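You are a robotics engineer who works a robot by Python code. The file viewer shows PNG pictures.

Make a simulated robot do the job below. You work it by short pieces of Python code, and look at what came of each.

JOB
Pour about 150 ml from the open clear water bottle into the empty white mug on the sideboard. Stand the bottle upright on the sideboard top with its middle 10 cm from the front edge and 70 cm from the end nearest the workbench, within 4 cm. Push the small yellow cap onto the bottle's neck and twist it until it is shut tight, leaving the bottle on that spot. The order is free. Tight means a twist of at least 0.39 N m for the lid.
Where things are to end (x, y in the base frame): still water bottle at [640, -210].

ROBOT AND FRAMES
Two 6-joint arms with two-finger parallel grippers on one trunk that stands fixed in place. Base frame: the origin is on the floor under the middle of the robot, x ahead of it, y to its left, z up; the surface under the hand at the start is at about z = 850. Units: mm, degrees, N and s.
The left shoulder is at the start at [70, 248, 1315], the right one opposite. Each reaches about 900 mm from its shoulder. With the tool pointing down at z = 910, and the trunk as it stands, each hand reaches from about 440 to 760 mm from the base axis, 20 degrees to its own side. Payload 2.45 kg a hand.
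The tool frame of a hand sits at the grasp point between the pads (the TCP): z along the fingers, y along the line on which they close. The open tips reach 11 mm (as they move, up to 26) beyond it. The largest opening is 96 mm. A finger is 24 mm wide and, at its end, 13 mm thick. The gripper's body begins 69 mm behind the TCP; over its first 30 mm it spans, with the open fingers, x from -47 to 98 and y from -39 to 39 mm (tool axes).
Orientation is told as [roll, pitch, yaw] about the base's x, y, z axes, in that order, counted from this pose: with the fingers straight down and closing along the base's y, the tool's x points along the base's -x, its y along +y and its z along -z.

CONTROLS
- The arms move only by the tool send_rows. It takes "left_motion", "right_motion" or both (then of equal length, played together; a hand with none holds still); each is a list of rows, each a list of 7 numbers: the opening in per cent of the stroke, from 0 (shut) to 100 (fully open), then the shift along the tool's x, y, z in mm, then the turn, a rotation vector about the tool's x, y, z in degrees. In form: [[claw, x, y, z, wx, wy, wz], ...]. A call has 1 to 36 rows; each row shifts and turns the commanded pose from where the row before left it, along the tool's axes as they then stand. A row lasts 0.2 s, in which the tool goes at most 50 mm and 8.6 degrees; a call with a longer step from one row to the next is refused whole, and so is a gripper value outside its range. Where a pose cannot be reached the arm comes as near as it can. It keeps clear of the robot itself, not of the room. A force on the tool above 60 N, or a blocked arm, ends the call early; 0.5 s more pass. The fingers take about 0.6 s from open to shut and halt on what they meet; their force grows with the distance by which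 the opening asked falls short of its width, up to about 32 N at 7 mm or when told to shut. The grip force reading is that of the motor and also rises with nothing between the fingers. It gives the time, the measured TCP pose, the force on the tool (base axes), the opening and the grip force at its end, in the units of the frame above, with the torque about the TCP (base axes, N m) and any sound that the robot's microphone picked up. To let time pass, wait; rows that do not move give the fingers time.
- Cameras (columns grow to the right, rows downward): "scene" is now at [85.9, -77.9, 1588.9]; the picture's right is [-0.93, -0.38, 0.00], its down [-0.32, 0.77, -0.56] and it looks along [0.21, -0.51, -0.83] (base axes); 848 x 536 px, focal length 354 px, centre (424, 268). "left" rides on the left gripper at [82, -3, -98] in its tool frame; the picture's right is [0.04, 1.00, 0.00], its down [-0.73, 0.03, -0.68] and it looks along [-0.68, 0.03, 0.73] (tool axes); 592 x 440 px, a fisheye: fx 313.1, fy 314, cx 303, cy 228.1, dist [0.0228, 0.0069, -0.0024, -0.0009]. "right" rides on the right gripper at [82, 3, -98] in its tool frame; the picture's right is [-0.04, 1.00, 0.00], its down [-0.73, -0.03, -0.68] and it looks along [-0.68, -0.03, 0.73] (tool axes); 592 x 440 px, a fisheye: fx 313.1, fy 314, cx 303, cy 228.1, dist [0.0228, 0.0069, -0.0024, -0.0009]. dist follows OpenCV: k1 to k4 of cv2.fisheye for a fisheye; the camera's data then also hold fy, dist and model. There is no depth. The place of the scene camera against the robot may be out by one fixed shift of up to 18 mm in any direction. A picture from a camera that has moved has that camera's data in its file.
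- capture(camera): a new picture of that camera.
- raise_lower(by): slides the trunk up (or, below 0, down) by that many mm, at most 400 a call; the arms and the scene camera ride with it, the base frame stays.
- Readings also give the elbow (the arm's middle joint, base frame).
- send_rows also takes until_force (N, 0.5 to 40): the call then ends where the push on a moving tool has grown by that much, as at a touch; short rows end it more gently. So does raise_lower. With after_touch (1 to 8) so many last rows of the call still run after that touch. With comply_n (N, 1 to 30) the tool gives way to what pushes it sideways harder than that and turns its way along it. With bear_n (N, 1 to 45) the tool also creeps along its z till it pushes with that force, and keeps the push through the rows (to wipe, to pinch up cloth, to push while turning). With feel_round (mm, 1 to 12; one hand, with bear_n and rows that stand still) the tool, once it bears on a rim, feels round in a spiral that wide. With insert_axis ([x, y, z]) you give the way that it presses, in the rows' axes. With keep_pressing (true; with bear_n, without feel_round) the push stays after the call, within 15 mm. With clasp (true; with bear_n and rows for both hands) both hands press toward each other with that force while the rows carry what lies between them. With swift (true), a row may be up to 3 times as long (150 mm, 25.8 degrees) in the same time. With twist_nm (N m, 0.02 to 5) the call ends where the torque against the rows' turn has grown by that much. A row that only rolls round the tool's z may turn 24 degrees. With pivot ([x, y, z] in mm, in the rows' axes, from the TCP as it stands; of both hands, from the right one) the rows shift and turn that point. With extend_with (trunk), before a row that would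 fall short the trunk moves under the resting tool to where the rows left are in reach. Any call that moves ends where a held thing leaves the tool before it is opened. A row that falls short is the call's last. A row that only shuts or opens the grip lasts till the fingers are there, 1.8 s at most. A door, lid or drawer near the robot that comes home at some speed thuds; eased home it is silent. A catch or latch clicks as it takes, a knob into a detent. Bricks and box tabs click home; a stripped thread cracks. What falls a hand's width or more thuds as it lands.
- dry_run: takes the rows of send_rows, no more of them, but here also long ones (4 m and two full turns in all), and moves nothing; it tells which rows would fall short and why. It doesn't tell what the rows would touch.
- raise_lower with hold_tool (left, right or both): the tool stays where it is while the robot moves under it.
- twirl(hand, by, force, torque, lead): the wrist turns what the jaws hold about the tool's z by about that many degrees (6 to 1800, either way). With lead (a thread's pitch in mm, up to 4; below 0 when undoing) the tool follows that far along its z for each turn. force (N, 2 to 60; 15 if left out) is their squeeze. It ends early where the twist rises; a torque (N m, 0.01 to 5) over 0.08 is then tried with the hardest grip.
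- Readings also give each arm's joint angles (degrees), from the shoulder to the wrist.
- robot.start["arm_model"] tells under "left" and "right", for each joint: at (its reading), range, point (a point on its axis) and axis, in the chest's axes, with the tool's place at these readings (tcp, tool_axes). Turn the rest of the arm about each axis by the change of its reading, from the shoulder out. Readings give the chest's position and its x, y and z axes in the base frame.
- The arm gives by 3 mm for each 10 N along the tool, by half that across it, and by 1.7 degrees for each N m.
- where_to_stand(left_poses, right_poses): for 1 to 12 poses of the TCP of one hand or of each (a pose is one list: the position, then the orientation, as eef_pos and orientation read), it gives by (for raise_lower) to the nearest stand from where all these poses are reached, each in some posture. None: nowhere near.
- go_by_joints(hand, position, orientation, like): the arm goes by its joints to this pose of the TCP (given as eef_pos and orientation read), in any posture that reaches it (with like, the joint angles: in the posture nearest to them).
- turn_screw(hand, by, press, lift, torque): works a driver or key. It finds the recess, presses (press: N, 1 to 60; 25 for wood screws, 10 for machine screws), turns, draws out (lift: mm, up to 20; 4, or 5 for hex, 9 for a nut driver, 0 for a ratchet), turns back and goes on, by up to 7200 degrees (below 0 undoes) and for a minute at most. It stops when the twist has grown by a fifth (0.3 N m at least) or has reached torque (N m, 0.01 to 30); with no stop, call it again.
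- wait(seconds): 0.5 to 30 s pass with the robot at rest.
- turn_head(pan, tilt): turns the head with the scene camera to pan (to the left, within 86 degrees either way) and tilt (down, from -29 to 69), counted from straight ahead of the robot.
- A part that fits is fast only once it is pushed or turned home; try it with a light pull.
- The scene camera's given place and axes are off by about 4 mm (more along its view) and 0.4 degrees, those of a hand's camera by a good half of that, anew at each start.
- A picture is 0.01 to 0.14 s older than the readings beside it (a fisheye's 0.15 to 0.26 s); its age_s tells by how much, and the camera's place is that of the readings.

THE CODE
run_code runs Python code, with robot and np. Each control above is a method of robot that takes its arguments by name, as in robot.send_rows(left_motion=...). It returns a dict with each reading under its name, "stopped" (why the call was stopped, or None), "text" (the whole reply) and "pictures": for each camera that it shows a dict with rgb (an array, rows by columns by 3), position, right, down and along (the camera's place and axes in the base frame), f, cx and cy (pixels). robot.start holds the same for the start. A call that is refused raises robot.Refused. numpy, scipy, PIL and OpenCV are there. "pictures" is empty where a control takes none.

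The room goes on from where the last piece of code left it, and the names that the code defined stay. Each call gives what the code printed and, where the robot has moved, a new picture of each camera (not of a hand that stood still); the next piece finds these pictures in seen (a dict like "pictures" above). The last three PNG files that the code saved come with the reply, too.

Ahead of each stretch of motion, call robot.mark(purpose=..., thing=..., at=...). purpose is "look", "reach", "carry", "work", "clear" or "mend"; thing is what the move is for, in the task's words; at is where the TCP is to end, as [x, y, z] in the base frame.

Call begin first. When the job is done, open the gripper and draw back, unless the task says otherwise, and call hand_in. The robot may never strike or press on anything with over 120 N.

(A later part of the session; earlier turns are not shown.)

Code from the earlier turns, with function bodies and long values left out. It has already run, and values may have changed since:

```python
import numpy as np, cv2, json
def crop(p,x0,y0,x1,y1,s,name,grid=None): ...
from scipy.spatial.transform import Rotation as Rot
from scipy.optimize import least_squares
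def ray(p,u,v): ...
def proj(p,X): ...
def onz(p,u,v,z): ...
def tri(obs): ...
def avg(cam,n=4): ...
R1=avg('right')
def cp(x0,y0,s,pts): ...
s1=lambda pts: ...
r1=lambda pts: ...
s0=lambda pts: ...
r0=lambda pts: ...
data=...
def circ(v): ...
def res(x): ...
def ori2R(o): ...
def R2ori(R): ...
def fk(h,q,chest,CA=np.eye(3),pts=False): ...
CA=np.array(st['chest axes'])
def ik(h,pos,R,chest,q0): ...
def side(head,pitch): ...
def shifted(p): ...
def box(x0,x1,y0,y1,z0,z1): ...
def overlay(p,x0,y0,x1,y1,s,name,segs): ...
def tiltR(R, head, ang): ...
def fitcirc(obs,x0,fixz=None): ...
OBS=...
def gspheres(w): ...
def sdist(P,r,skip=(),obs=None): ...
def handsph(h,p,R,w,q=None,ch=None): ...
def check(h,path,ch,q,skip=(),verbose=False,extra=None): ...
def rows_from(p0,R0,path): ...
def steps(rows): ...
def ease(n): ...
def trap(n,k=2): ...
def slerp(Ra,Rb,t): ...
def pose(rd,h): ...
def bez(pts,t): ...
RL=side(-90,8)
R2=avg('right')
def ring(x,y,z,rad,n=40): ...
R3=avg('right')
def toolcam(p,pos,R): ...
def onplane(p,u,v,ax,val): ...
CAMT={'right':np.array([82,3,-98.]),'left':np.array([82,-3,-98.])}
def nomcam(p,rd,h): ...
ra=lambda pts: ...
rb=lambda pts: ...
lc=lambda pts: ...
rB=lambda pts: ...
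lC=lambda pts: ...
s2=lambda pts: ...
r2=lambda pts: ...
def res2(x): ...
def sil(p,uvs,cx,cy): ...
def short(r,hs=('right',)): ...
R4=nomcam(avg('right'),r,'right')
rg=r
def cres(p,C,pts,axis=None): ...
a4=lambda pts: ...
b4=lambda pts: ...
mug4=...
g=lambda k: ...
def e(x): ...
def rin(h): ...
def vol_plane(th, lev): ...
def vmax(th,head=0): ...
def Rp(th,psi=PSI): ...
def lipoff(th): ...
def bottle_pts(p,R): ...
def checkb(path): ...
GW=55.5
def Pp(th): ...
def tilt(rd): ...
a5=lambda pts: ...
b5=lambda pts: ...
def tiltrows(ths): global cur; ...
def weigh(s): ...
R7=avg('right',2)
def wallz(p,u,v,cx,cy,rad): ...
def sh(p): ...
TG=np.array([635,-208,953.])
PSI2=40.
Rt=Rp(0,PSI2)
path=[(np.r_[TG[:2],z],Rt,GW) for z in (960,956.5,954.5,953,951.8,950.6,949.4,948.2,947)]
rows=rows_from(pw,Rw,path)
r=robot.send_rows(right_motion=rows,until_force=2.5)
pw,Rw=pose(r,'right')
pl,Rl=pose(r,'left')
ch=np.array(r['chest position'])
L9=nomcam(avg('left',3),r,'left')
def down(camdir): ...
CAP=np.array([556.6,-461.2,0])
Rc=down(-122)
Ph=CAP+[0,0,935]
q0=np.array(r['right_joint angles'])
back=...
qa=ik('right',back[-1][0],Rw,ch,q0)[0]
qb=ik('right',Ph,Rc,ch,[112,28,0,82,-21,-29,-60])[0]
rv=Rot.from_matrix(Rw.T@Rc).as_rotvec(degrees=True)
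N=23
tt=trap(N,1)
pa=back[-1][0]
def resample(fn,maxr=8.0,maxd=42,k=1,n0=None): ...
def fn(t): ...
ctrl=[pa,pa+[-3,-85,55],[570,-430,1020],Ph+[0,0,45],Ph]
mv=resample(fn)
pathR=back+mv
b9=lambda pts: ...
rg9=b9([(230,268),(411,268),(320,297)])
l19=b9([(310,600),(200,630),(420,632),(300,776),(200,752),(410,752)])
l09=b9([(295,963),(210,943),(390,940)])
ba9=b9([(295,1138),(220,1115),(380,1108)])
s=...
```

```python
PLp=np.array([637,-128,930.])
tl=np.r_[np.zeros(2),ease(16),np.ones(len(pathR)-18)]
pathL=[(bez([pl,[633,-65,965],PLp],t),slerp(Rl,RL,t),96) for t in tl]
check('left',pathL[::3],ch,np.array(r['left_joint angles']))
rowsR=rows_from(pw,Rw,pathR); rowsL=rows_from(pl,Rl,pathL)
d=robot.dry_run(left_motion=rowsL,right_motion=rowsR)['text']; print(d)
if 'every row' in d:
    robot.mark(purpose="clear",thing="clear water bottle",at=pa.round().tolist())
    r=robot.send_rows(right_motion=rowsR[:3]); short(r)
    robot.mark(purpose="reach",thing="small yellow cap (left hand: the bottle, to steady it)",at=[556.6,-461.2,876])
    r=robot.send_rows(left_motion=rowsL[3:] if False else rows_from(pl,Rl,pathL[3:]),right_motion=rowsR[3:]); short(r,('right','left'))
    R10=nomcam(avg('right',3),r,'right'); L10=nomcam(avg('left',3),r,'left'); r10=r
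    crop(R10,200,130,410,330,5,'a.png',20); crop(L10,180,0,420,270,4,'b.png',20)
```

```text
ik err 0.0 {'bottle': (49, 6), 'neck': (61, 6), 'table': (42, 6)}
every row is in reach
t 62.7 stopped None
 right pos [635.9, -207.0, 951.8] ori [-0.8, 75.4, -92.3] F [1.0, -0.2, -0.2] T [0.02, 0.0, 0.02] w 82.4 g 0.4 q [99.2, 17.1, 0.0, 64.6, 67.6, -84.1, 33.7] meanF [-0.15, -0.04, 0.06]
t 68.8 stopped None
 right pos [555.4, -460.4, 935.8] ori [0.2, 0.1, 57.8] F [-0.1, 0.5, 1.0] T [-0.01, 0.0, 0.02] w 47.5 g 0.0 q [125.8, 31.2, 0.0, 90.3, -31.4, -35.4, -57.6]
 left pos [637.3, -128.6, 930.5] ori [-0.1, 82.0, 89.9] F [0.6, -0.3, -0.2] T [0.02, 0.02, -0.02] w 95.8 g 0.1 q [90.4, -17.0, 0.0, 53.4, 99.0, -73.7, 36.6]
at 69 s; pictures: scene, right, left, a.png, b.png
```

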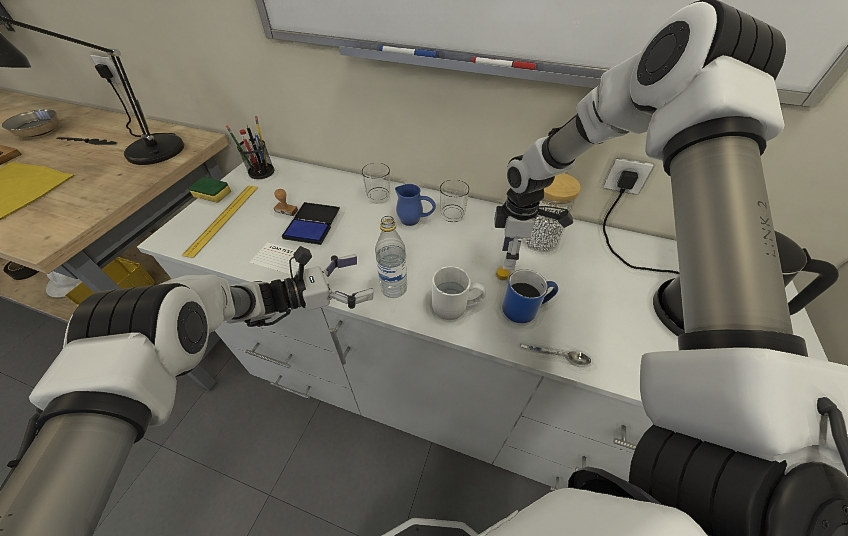

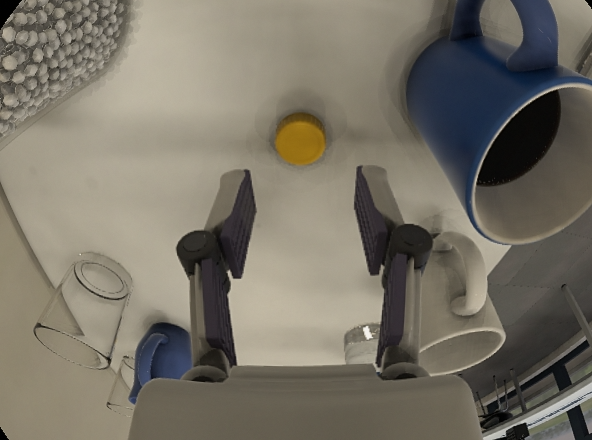

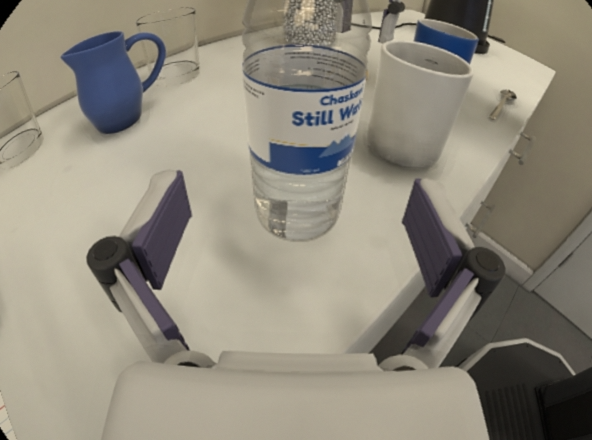

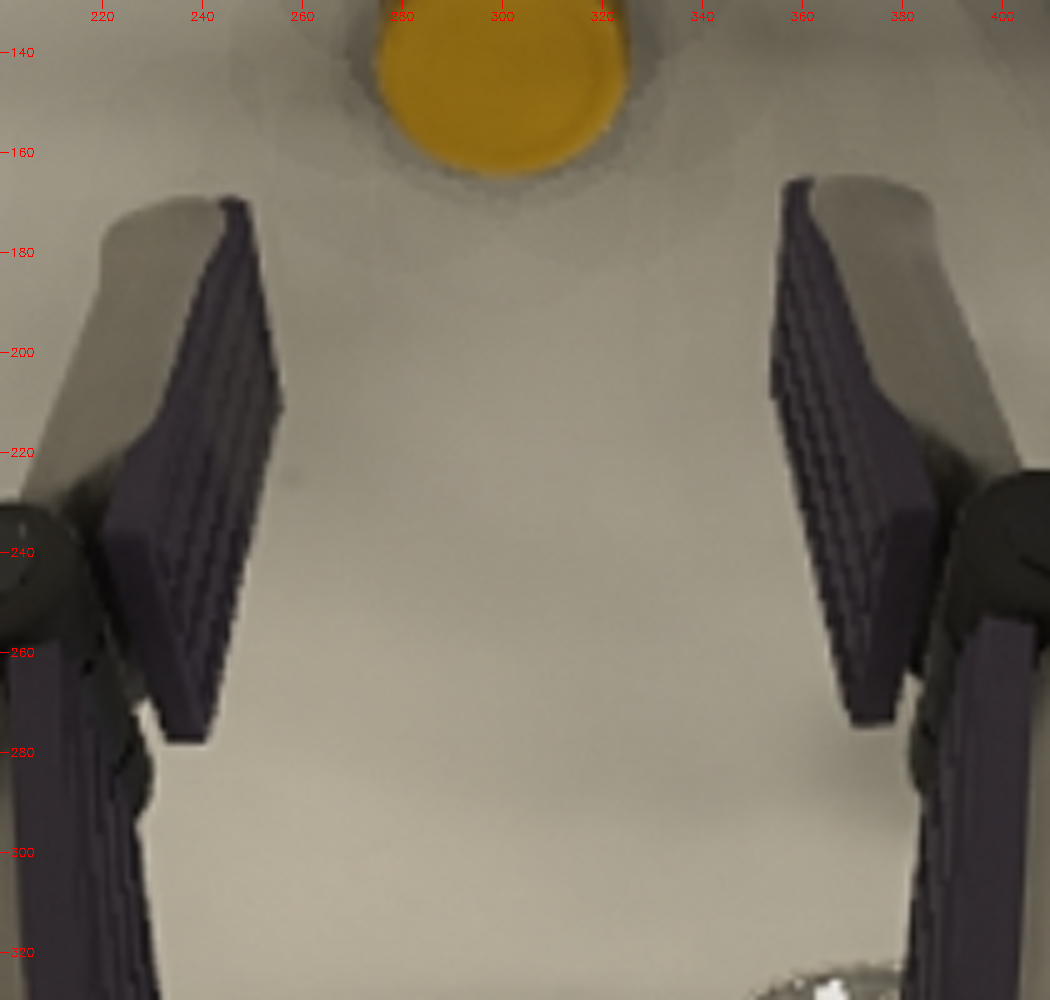

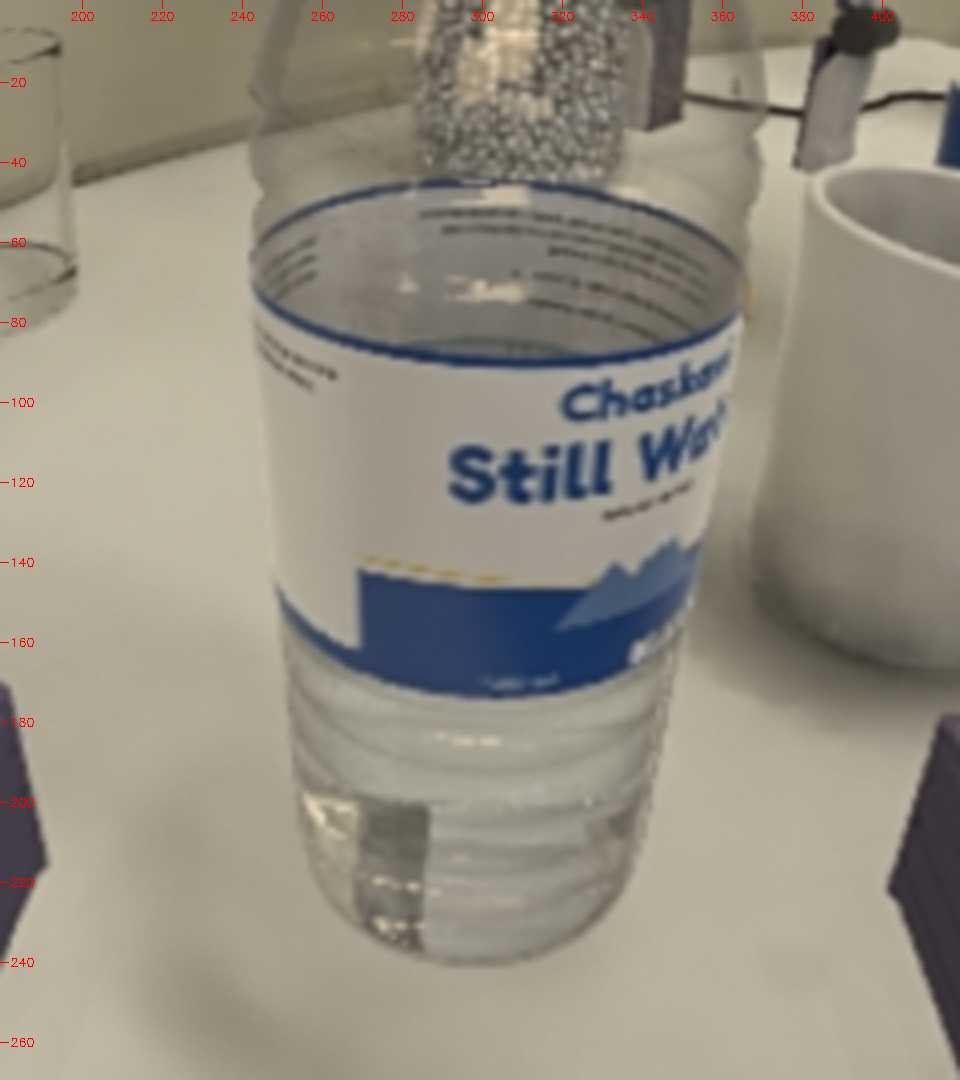

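```python
crop(R10,250,95,350,175,10,'a.png',10)
im=np.hstack([R2['rgb'][160:320,130:230],R2['rgb'][160:320,390:490]]); crop(im,0,0,200,160,6,'b.png',10)
im=np.hstack([L10['rgb'][160:320,110:210],L10['rgb'][160:320,385:485]]); crop(im,0,0,200,160,6,'c.png',10)
pr,Rr10=pose(r10,'right'); TCR=toolcam(R10,pr,Rr10); pl,Rl10=pose(r10,'left'); TCL=toolcam(L10,pl,Rl10)
for X,Y in [(248,205),(283,408),(207,742),(143,535),(785,185),(770,392),(853,724),(888,512)]:
    u,v=cp(200,130,5,[(X,Y)])[0]; print(onplane(TCR,u,v,1,23.75*np.sign(X-500)).round(1))
```

```text
[  8.7 -23.7  19.1]
[-14.9 -23.8  19.2]
[ -8.8 -23.8 -26.7]
[ 13.6 -23.8 -27.5]
[ 9.  23.8 18.9]
[-14.   23.8  18.3]
[ -6.2  23.8 -28.6]
[ 14.2  23.8 -27.9]
at 69 s; pictures: a.png, b.png, c.png
```

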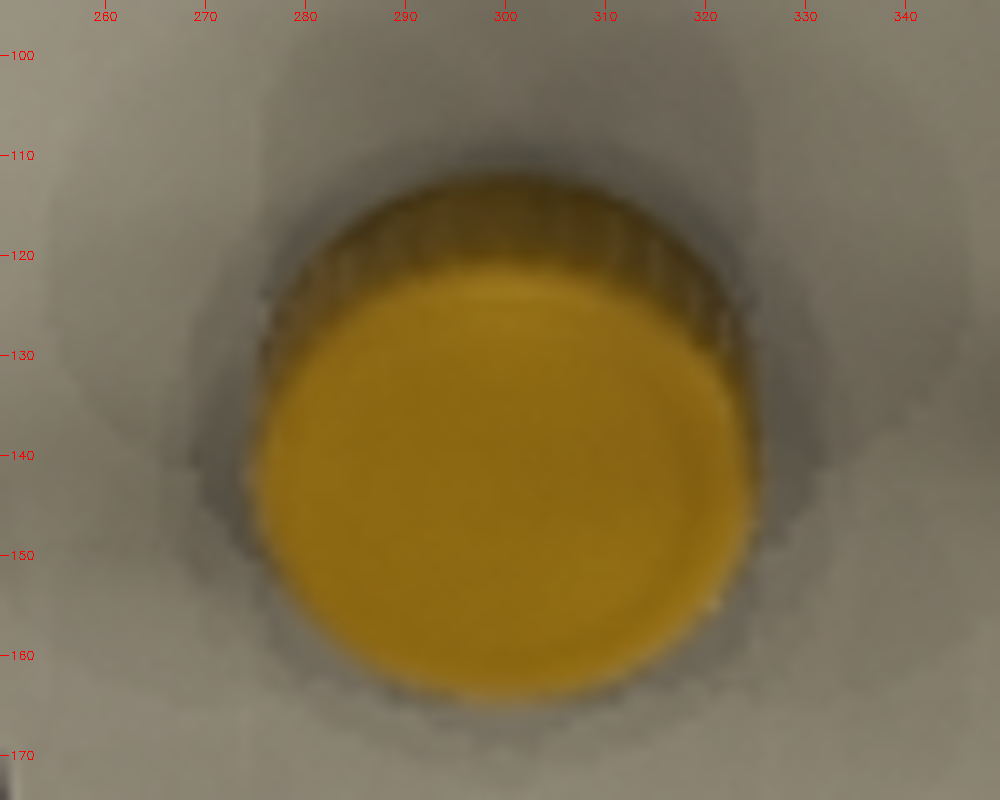

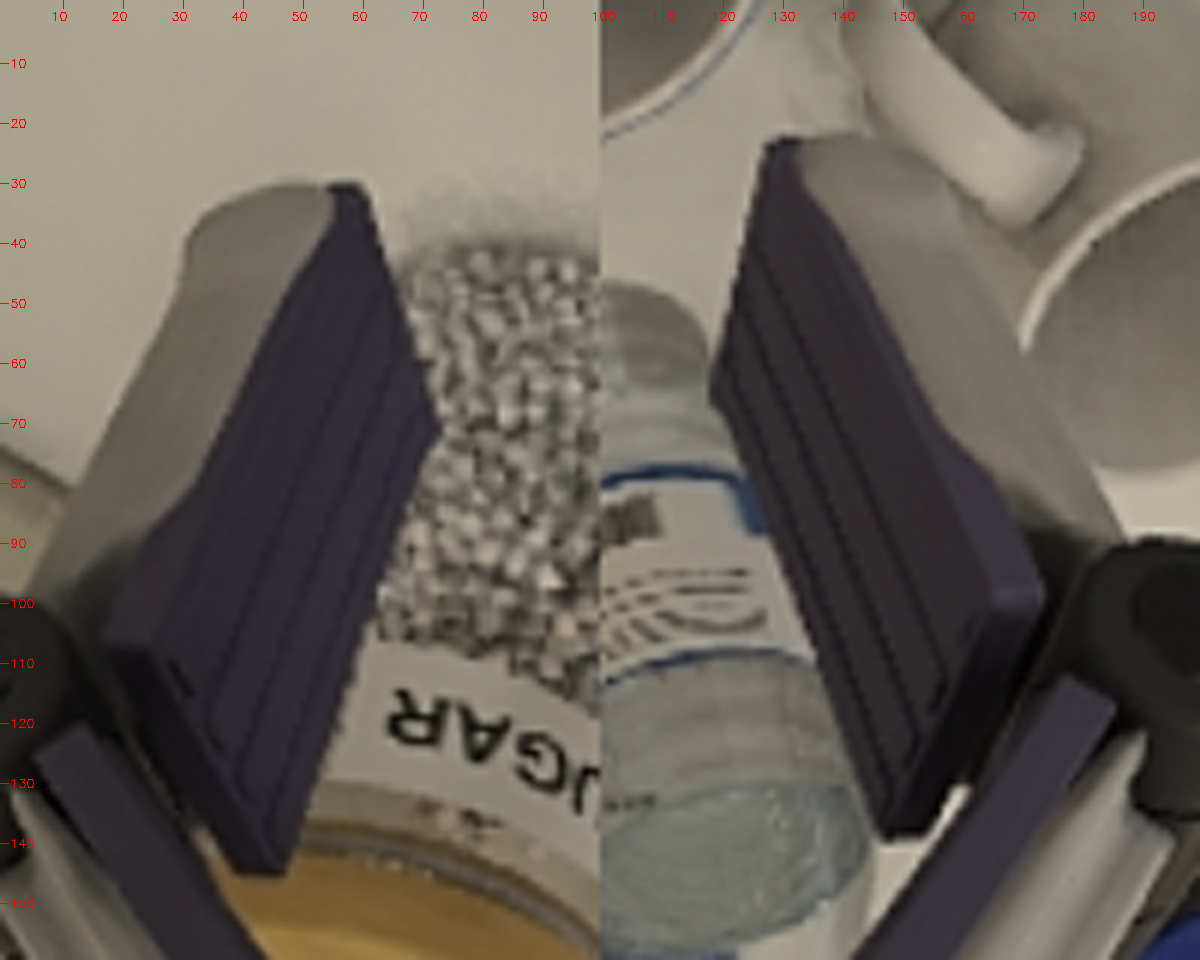

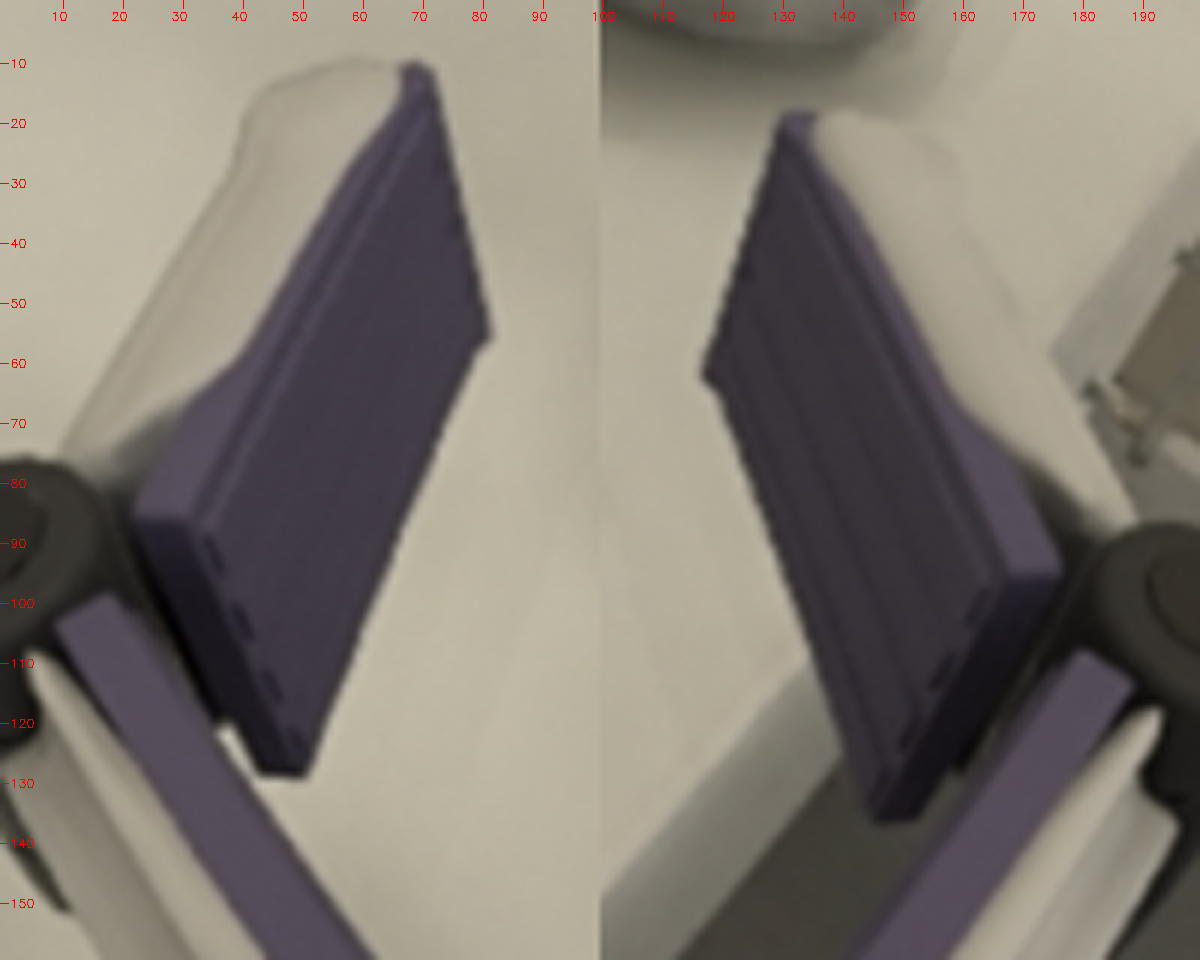

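```python
from scipy.spatial import ConvexHull
def yellow(p,box,s=6,thr=None):
    x0,y0,x1,y1=box; c=cv2.resize(np.ascontiguousarray(p['rgb'][y0:y1,x0:x1]),None,fx=s,fy=s,interpolation=cv2.INTER_CUBIC).astype(float)
    sat=(c[...,0]-c[...,2])/(c[...,0]+c[...,2]+1)
    t=thr or 0.5*(np.percentile(sat,97)+np.percentile(sat,20))
    m=(sat>t).astype(np.uint8); cs,_=cv2.findContours(m,cv2.RETR_EXTERNAL,cv2.CHAIN_APPROX_NONE); k=max(cs,key=cv2.contourArea)[:,0,:].astype(float)
    k=k[np.linspace(0,len(k)-1,28).astype(int)[:-1]]
    return (k+0.5)/s-0.5+[x0,y0]
def silres(p,P,pts):
    uv=proj(p,P); eq=ConvexHull(uv).equations
    return (pts@eq[:,:2].T+eq[:,2]).max(1)
def cyl(cx,cy,z0,z1,rad,rnd=1.2): return np.array(ring(cx,cy,z0,rad,60)+ring(cx,cy,z1-rnd,rad,60)+ring(cx,cy,z1,rad-rnd,60))
R7w={'right_eef_pos':[622.5,-372.0,969.1],'right_orientation':[63.6,-1.8,-51.3]}
views=[('R1',R1,{'right_eef_pos':[418.4,-493.6,1173.1],'right_orientation':[0.2,0.1,0]},(312,135,346,168)),
       ('R2',R2,{'right_eef_pos':[418.5,-493.6,1077.8],'right_orientation':[0.2,0,0]},(315,168,353,206)),
       ('R3',R3,{'right_eef_pos':[572.5,-441.3,990.1],'right_orientation':[0.3,74.7,-131.6]},(284,315,340,370)),
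       ('R7',R7,R7w,(0,280,60,362)),
       ('R10',robot.capture(camera='right')['pictures']['right'],r10,(265,102,335,172))]
views[-1][1]['rgb']=R10['rgb']
Y={n:yellow(p,b) for n,p,_,b in views}; Y['R7']=Y['R7'][Y['R7'][:,0]>2]
for n,p,rd,b in views:
    pos,Rm=pose(rd,'right'); print(n,'reported - nominal (base)',(p['position']-pos-Rm@CAMT['right']).round(1))
def adj(p,rd,x,mode):
    pos,Rm=pose(rd,'right'); q=dict(p)
    q['position']=(p['position'] if mode==0 else pos+Rm@CAMT['right'])+Rm@x[:3]
    dR=Rm@Rot.from_rotvec(np.radians(x[3:6])).as_matrix()@Rm.T
    for k in('right','down','along'): q[k]=dR@p[k]
    return q
R4raw=dict(R4); R4raw['position']=R4['position']+[1.0,2.8,-2.8]
for mode in(0,1):
    def e(x):
        o=[]
        for n,p,rd,b in views: o+=list(silres(adj(p,rd,x,mode),cyl(x[6],x[7],x[8],x[8]+x[9],x[10]),Y[n])/1.0)
        o+=cres(adj(R1,views[0][2],x,mode),x[11:15],data['wrim'][1][1])+cres(adj(R4raw,rg,x,mode),x[11:15],mug4)
        return np.r_[o,x[:3]/4,x[3:6]/0.5,(x[8]-850)/3]
    s=least_squares(e,[0,0,0,0,0,0,556.6,-461,850,13,15,530,-300,946,37]); print(mode,s.x.round(2),np.std(s.fun).round(2))
    if mode==1: HE=s.x
    else: HE0=s.x
```

```text
R1 reported - nominal (base) [ 0.4  2.5 -3.6]
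R2 reported - nominal (base) [-0.3  2.  -0.6]
R3 reported - nominal (base) [ 1.2  3.2 -2.6]
R7 reported - nominal (base) [ 0.8 -0.1 -0.8]
R10 reported - nominal (base) [-0.1 -0.1 -2.5]
0 [ 1.3200e+00  1.7000e-01  9.4000e-01  2.6000e-01 -3.0000e-02 -4.2000e-01
  5.5804e+02 -4.5918e+02  8.5371e+02  1.3090e+01  1.4420e+01  5.3160e+02
 -2.9670e+02  9.4243e+02  3.7240e+01] 0.43
1 [ 3.1000e+00 -2.5300e+00  2.2700e+00 -3.6000e-01  6.0000e-02 -6.8000e-01
  5.5905e+02 -4.5878e+02  8.4906e+02  1.2630e+01  1.4940e+01  5.3089e+02
 -2.9400e+02  9.4367e+02  3.7800e+01] 0.41
at 69 s; pictures: none, as the robot has not moved
```

```python
b10=lambda pts:cp(180,0,4,pts)
l1=b10([(480,181),(360,193),(280,225),(252,270),(290,316),(400,350),(520,358),(650,345),(735,315),(748,275),(700,230),(600,194)])
l0=b10([(490,698),(390,682),(300,630),(580,685),(660,648)]); ba=b10([(480,966),(400,950),(335,900),(560,945),(615,895)])
s=least_squares(lambda x:cres(L10,(x[0],x[1],x[2]+109,31.3),l1)+cres(L10,(x[0],x[1],x[2]+60,31.3),l0)+cres(L10,(x[0],x[1],x[2]+5,30.8),ba),[634,-208,850]); print(s.x.round(1),np.round(s.fun,1))
for X,Y_,xx in [(432,72,12),(492,335,-12),(305,778,-12),(188,520,12),(780,118,12),(702,372,-12),(875,822,-12),(1005,575,12)]:
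    u=(110+X/6-0.5) if X<600 else (385+(X-600)/6-0.5); v=160+Y_/6-0.5
    print(onplane(TCL,u,v,0,xx).round(1),onplane(TCL,u,v,1,47.9*np.sign(X-600)).round(1))
print('right')
for X,Y_,xx in [(360,185,12),(442,425,-12),(285,875,-12),(153,648,12),(765,145,12),(710,390,-12),(882,838,-12),(992,600,12)]:
    u=(130+X/6-0.5) if X<600 else (390+(X-600)/6-0.5); v=160+Y_/6-0.5
    print(onplane(TCR,u,v,0,xx).round(1),onplane(TCR,u,v,1,47.9*np.sign(X-600)).round(1))
PLg=np.array([s.x[0],-206,921.])
print(robot.dry_run(left_motion=rows_from(pl,Rl10,[(pl*(1-t)+PLg*t,RL,96) for t in ease(6)]))['text'])
print(ik('left',PLg,RL,np.array(r10['chest position']),r10['left_joint angles']),r10['chest position'])
```

```text
[ 637.8 -198.3  857.4] [ 0.2  0.1  0.4  0.6 -0.5 -0.7 -0.   0.6 -0.6 -0.6  0.2  0.1  1.   1.1
  0.8  1.6  1.1 -2.6 -1.9  0.2 -1.1  1.6]
[ 12.  -52.   11.3] [ 17.9 -47.9   2.1]
[-12.  -51.7  10.5] [ -4.6 -47.9   2. ]
[-12.  -53.6 -32.7] [ -1.5 -47.9 -40. ]
[ 12.  -53.1 -33.1] [ 19.3 -47.9 -39.9]
[12.  48.3 10.9] [12.5 47.9 10.2]
[-12.   48.1  10.4] [-11.7  47.9  10.1]
[-12.   50.2 -33. ] [ -7.9  47.9 -35.8]
[ 12.   49.5 -33.4] [ 14.1  47.9 -35.4]
right
[ 12.  -46.    1.7] [  9.3 -47.9   5.5]
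[-12.  -46.6   3.4] [-14.5 -47.9   6.1]
[-12.  -48.1 -37.5] [-11.6 -47.9 -37.8]
[ 12.  -46.8 -39.1] [ 10.4 -47.9 -37.8]
[12.  45.9  1.2] [ 8.7 47.9  5.8]
[-12.   46.9   3.3] [-14.   47.9   5.5]
[-12.   48.6 -37.5] [-10.5  47.9 -38.5]
[ 12.   47.4 -39.1] [ 11.2  47.9 -38.4]
every row is in reach
(array([ 81.32016308, -22.46699271,   0.        ,  34.46965256,
        97.00919203, -66.06835981,  46.94491335]), np.float64(7.223134333757591e-13)) [5.8, -3.5, 1219.7]
at 69 s; pictures: scene
```

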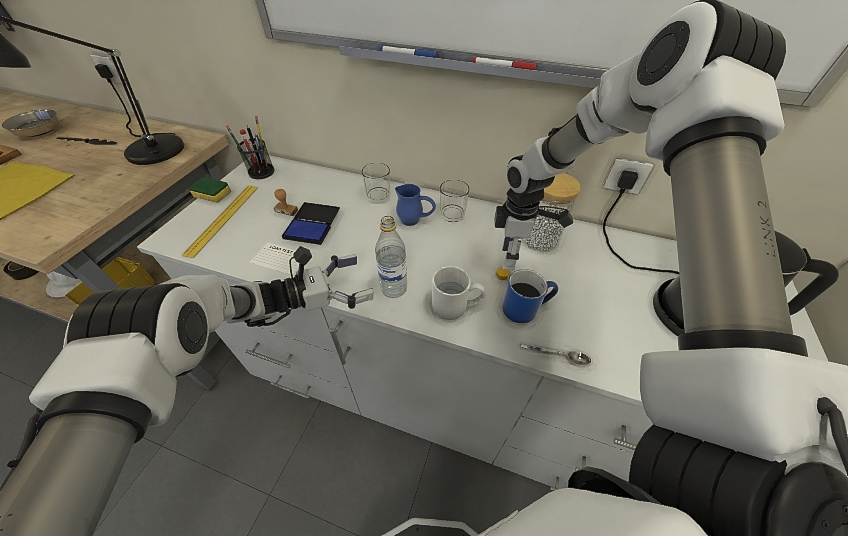

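```python
PLg=np.array([636.0,-203,921.]); Pc=np.array([558.5,-459.2,893.])
tl=ease(7)
pathL=[(pl*(1-t)+PLg*t,slerp(Rl10,RL,t),96) for t in tl]+[(PLg,RL,c) for c in (78,66,61,52,52)]
tr=np.r_[ease(8),np.ones(4)]
pathR=[(bez([pr,np.r_[Pc[:2],912],Pc],t),slerp(Rr10,Rc,t),48-8*t) for t in tr]
robot.mark(purpose="reach",thing="small yellow cap (left hand: the bottle, to steady it)",at=[558.5,-459.2,878])
r=robot.send_rows(left_motion=rows_from(pl,Rl10,pathL),right_motion=rows_from(pr,Rr10,pathR)); short(r,('right','left'))
R11=avg('right',3); r11=r; L11=avg('left',2)
crop(R11,230,125,380,285,7,'a.png',10)
```

```text
t 72.4 stopped None
 right pos [559.5, -459.7, 891.0] ori [-0.2, -0.3, 57.9] F [-0.6, 0.5, 0.2] T [-0.02, 0.0, 0.02] w 40.7 g 0.0 q [119.5, 30.0, 0.0, 87.9, -28.5, -30.7, -59.7] meanF [0.07, 0.12, -0.06]
 left pos [635.1, -202.9, 919.9] ori [-1.3, 82.0, 88.7] F [1.2, 0.4, 1.7] T [-0.02, -0.02, 0.01] w 58.6 g 31.0 q [83.3, -22.5, 0.0, 38.4, 98.6, -66.8, 44.2] meanF [0.37, -0.07, 0.45]
at 72 s; pictures: scene, right, left, a.png
```

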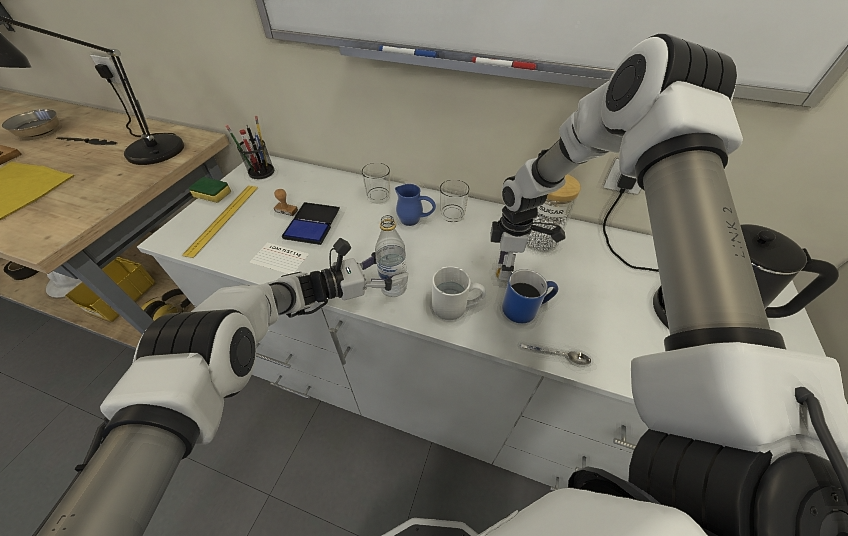

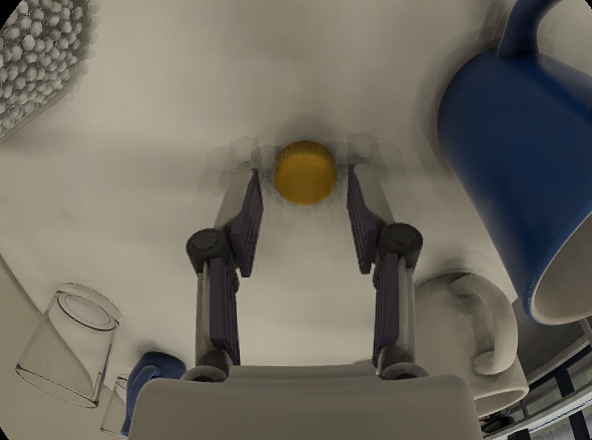

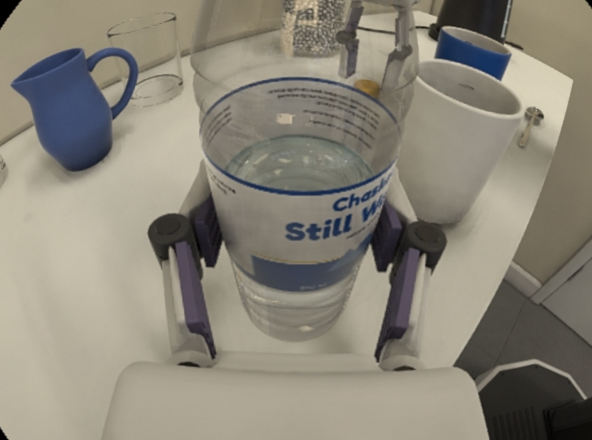

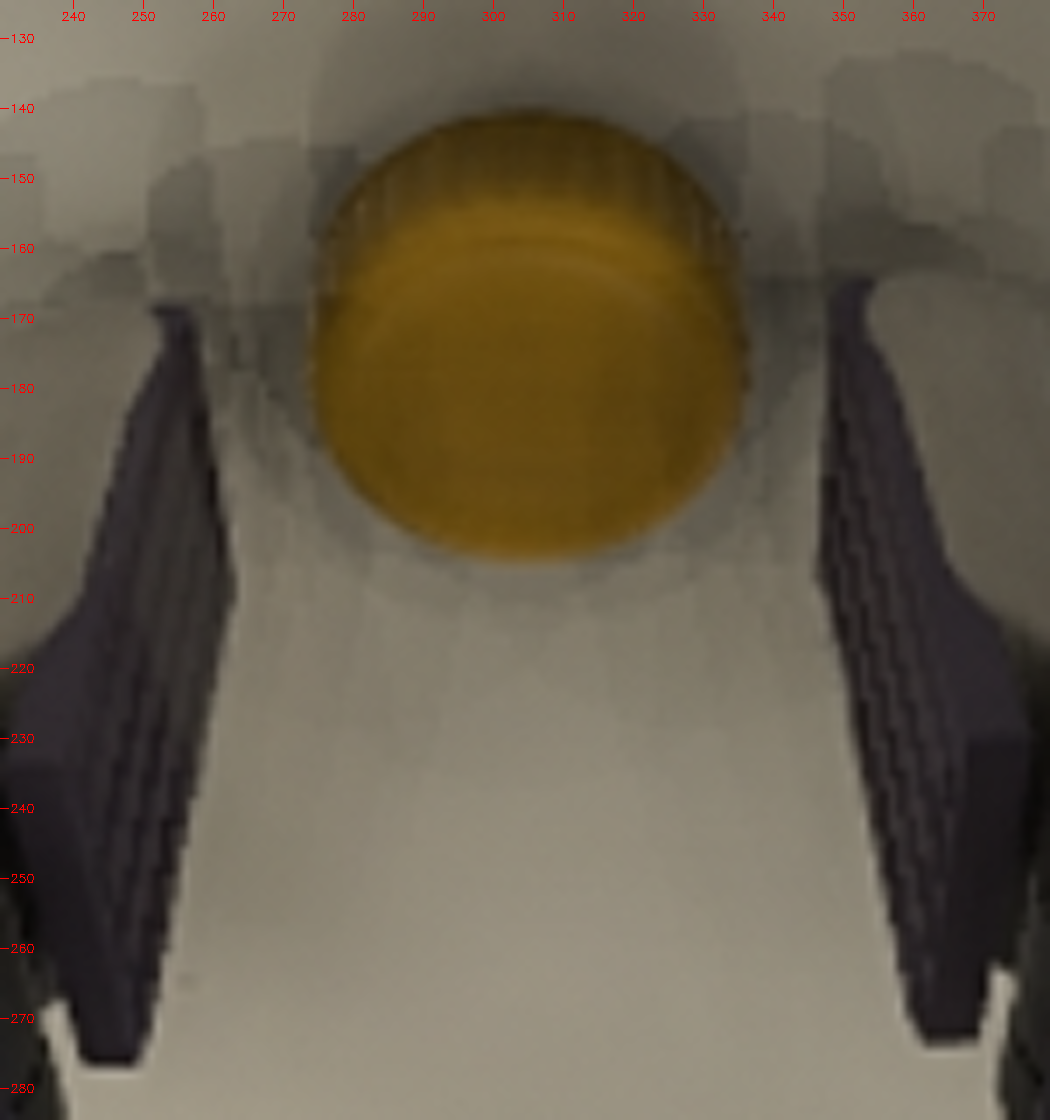

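```python
R11n=nomcam(R11,r11,'right'); pr,Rr11=pose(r11,'right')
Y11=yellow(R11,(268,132,342,212))
T11=toolcam(R11n,pr,Rr11)
for rad in (14.5,15.0):
    def e(x): return silres(T11,np.array(ring(x[0],x[1],x[2]+x[3],rad,60)+ring(x[0],x[1],x[2]+1.2,rad,60)+ring(x[0],x[1],x[2],rad-1.2,60)),Y11)
    s=least_squares(e,[0,0,26,13]); print(rad,s.x.round(1),np.std(s.fun).round(2))
def e(x): return np.r_[silres(R11n,cyl(x[0],x[1],x[2],x[2]+x[3],x[4]),Y11),silres(R10,cyl(x[0],x[1],x[2],x[2]+x[3],x[4]),Y['R10'])]
s=least_squares(e,[558,-459,850,13,15]); print(s.x.round(1),np.std(s.fun), Rr11.T@(s.x[:3]-pr))
for X,Y_,xx in [(190,310,11.5),(236,585,-11.5),(832,285,11.5),(818,568,-11.5)]:
    u,v=cp(230,125,7,[(X,Y_)])[0]; print(onplane(T11,u,v,0,xx-2.2).round(1),onplane(T11,u,v,1,20.35*np.sign(X-500)).round(1))
```

```text
14.5 [-1.   0.2 24.8 13.6] 0.44
15.0 [-3.9  0.1 29.  14.1] 0.44
[ 564.2 -451.7  839.5   14.6   15.9] 0.8150774998405996 [-9.01426702  0.44020854 51.53187145]
[  9.3 -21.   21. ] [ 11.3 -20.4  17.8]
[-13.7 -20.8  21.5] [-11.9 -20.4  19.3]
[ 9.3 19.9 21.6] [ 7.6 20.4 24.4]
[-13.7  20.1  21.5] [-15.1  20.4  23.3]
at 72 s; pictures: none, as the robot has not moved
```

```python
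c=40/96*100
rows=[[c,0,0,d,0,0,0] for d in (4,4,3,2,1.5,1.5,1.5,1.5,1.5,1.5)]+[[c,0,0,-2.0,0,0,0]]
r=robot.send_rows(right_motion=rows,until_force=2.5,after_touch=1); short(r); r12=r
R12=avg('right',3); crop(R12,230,125,380,285,7,'a.png',10)
pr,Rr12=pose(r,'right'); T12=toolcam(nomcam(R12,r,'right'),pr,Rr12); Y12=yellow(R12,(264,148,346,232))
for rad in (14.5,15.0):
    def e(x): return silres(T12,np.array(ring(x[0],x[1],x[2]+x[3],rad,60)+ring(x[0],x[1],x[2]+1.2,rad,60)+ring(x[0],x[1],x[2],rad-1.2,60)),Y12)
    s=least_squares(e,[0,0,12,13]); print(rad,s.x.round(1),np.std(s.fun).round(2))
```

```text
t 74.9 stopped None
 right pos [559.7, -459.2, 876.8] ori [-0.2, -0.3, 57.9] F [0.1, 0.5, 0.0] T [-0.02, 0.02, 0.01] w 40.7 g 0.0 q [117.3, 29.6, 0.0, 86.9, -27.1, -29.5, -60.8]
14.5 [-0.9  0.   8.6 13.3] 0.44
15.0 [-3.7 -0.1 12.3 13.7] 0.44
at 75 s; pictures: scene, right, a.png
```

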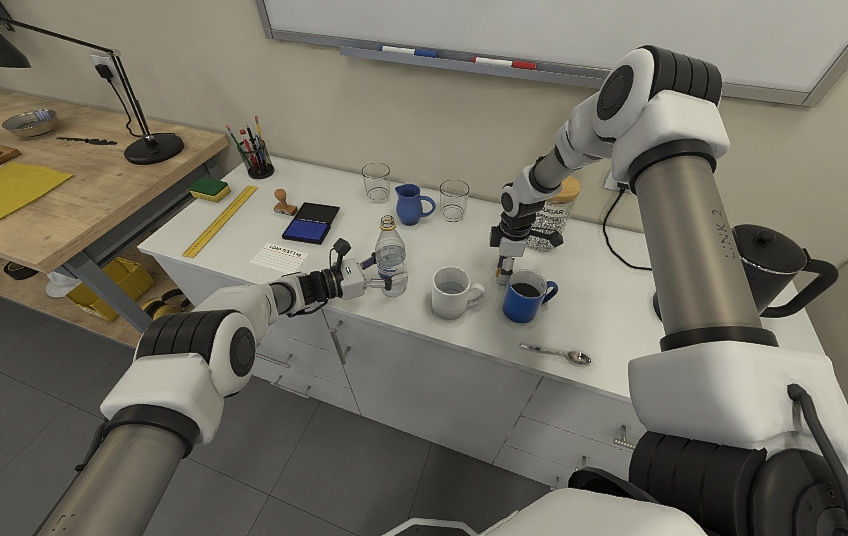

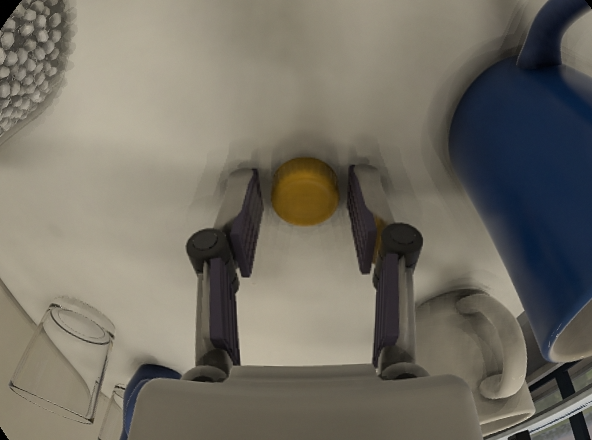

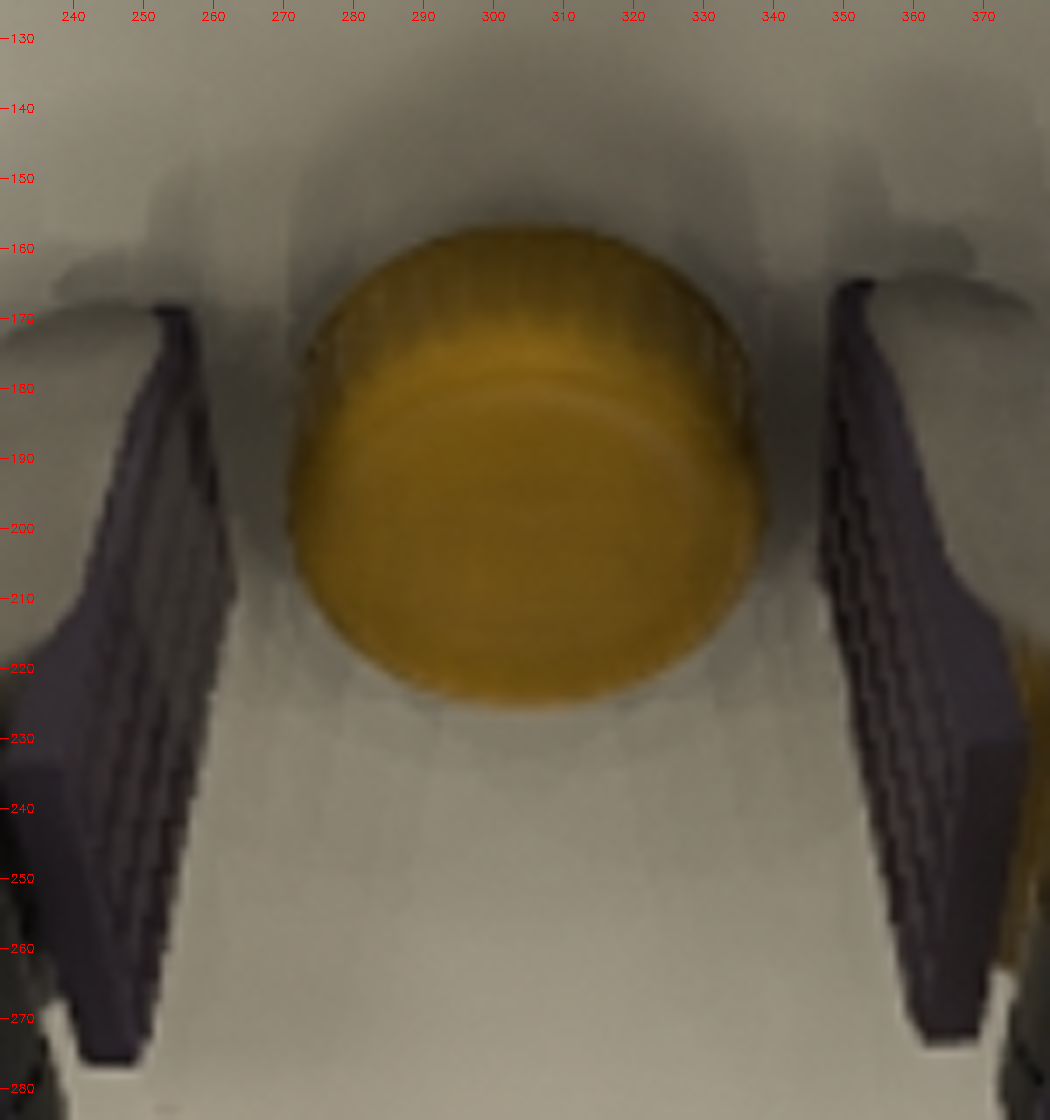

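```python
print(r12['text'][-500:])
r=robot.send_rows(right_motion=[[c/96*100,0,0,0,0,0,0] for c in (33,28,20,20)]); short(r); r13=r
pr,Rr13=pose(r,'right'); ch=np.array(r['chest position'])
NK=np.array([635.5,-204,1061.]); Pov=NK+[0,0,26.5+45]; Rov=down(-35)
def fn(t): return (bez([pr,pr+[0,0,150],[590,-370,1180],Pov+[0,0,35],Pov],t),slerp(Rr13,Rov,np.clip((t-0.22)/0.78,0,1)),20)
path=resample(fn,maxr=8,maxd=36,k=2)
OBS['bottle']=(635.5,-204,32,990); OBS['neck']=(635.5,-204,20,1062)
qs=check('right',path,ch,np.array(r['right_joint angles']),skip=('cap',)); print(qs[-1].round())
rows=rows_from(pr,Rr13,path); print(steps(rows)); print(robot.dry_run(right_motion=rows)['text'])
for cd in (-35,-125,-215,-305): print(cd,ik('right',NK+[0,0,15],down(cd),ch,qs[-1]+[0,0,0,0,0,0,-35-cd])[0].round())
```

```text
e: [0.1, 0.5, 0.0]
right_ft_torque: [-0.02, 0.02, 0.01]
right_grip_width: 40.7
right_grasp_force: 0.0
right_joint angles: [117.3, 29.6, 0.0, 86.9, -27.1, -29.5, -60.8]
right_elbow: [372.5, -433.0, 1341.3]
right joints allow a turn about the tool's z of: [230.0, -110.0]
a touch in row 7; it went on from row 11
trunk travel left (down, up): [-705.0, 135.0]
chest position: [5.6, -3.6, 1219.7]
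chest axes: [[1.0, 0.0, -0.0044], [0.0, 1.0, 0.0019], [0.0044, -0.0019, 1.0]]
head pan, tilt: [-25.0, 47.9]
t 76.5 stopped None
 right pos [559.8, -458.8, 876.7] ori [-0.1, -0.3, 57.9] F [-0.2, 0.1, 0.0] T [0.0, -0.04, -0.02] w 31.2 g 31.5 q [117.2, 29.6, 0.0, 86.7, -26.5, -29.7, -61.4] meanF [0.02, 0.07, -0.15]
ik err 0.0 {'whandle': (64, 0), 'bmug': (29, 0), 'bhandle': (56, 0), 'sugar': (49, 0), 'neck': (41, 16), 'table': (6, 0)}
[ 136.   -5.    0.   77.    5.  -60. -144.]
(array([11.8, 23.6, 35.3, 35.3, 35.3, 35.3, 35.3, 35.3, 34.5, 32.5, 30.2,
       27.4, 23.9, 19.6, 14.5,  7.2,  3.2]), array([0. , 0. , 0. , 0. , 2.2, 7.1, 7.3, 7.6, 7.9, 7.9, 7.9, 7.9, 7.9,
       7.9, 7.9, 5.2, 2.6]))
every row is in reach
-35 [ 132.   -6.    0.   80.    5.  -53. -144.]
-125 [132.  -6.   0.  80.   5. -53. -54.]
-215 [132.  -6.   0.  79.   5. -53.  36.]
-305 [132.  -6.   0.  80.   5. -53. 126.]
at 77 s; pictures: scene, right
```

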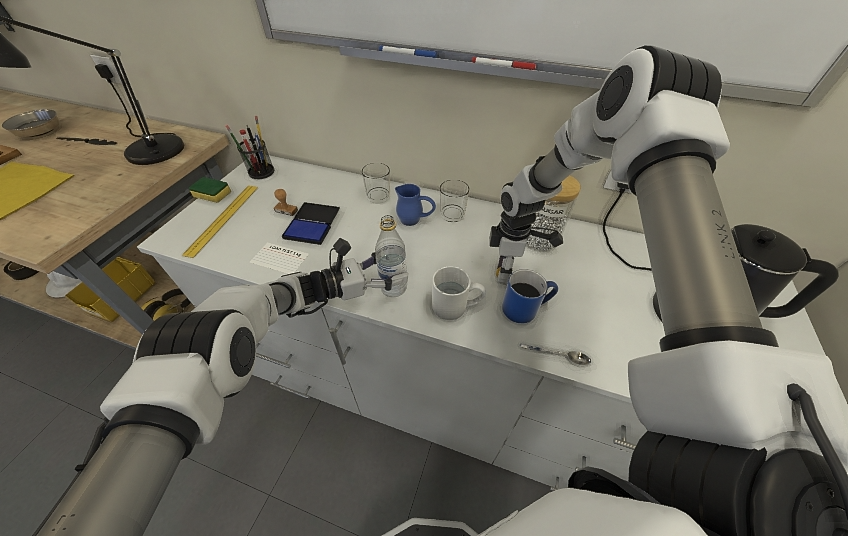

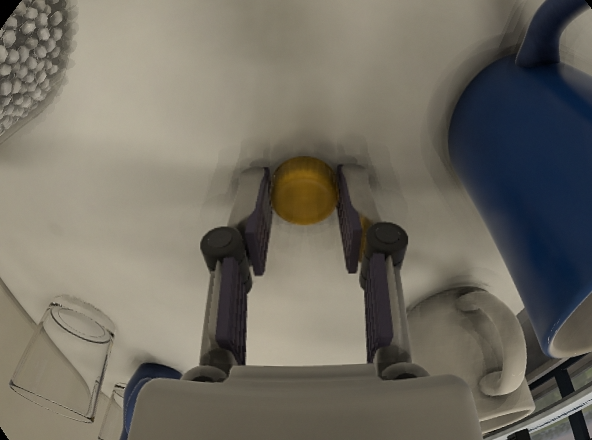

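```python
robot.mark(purpose="carry",thing="small yellow cap to the bottle's neck",at=(NK+[0,0,24]).tolist())
r=robot.send_rows(right_motion=rows); short(r,('right','left')); r14=r
R14=avg('right',3); S14=avg('scene',4)
crop(R14,230,70,380,240,7,'a.png',10); crop(S14,345,150,435,270,9,'b.png',10)
```

```text
t 80.2 stopped None
 right pos [634.8, -202.7, 1135.1] ori [0.1, 0.0, 145.0] F [-1.1, 0.4, -0.2] T [-0.03, 0.0, -0.03] w 31.2 g 30.7 q [137.6, -5.7, 0.0, 78.2, 4.7, -59.2, -143.6]
 left pos [634.6, -203.0, 919.9] ori [-1.1, 82.1, 88.8] F [0.6, -1.6, 2.2] T [-0.02, 0.0, 0.02] w 58.6 g 30.4 q [83.2, -22.6, 0.0, 38.3, 98.6, -66.7, 44.3]
at 80 s; pictures: scene, right, a.png, b.png
```

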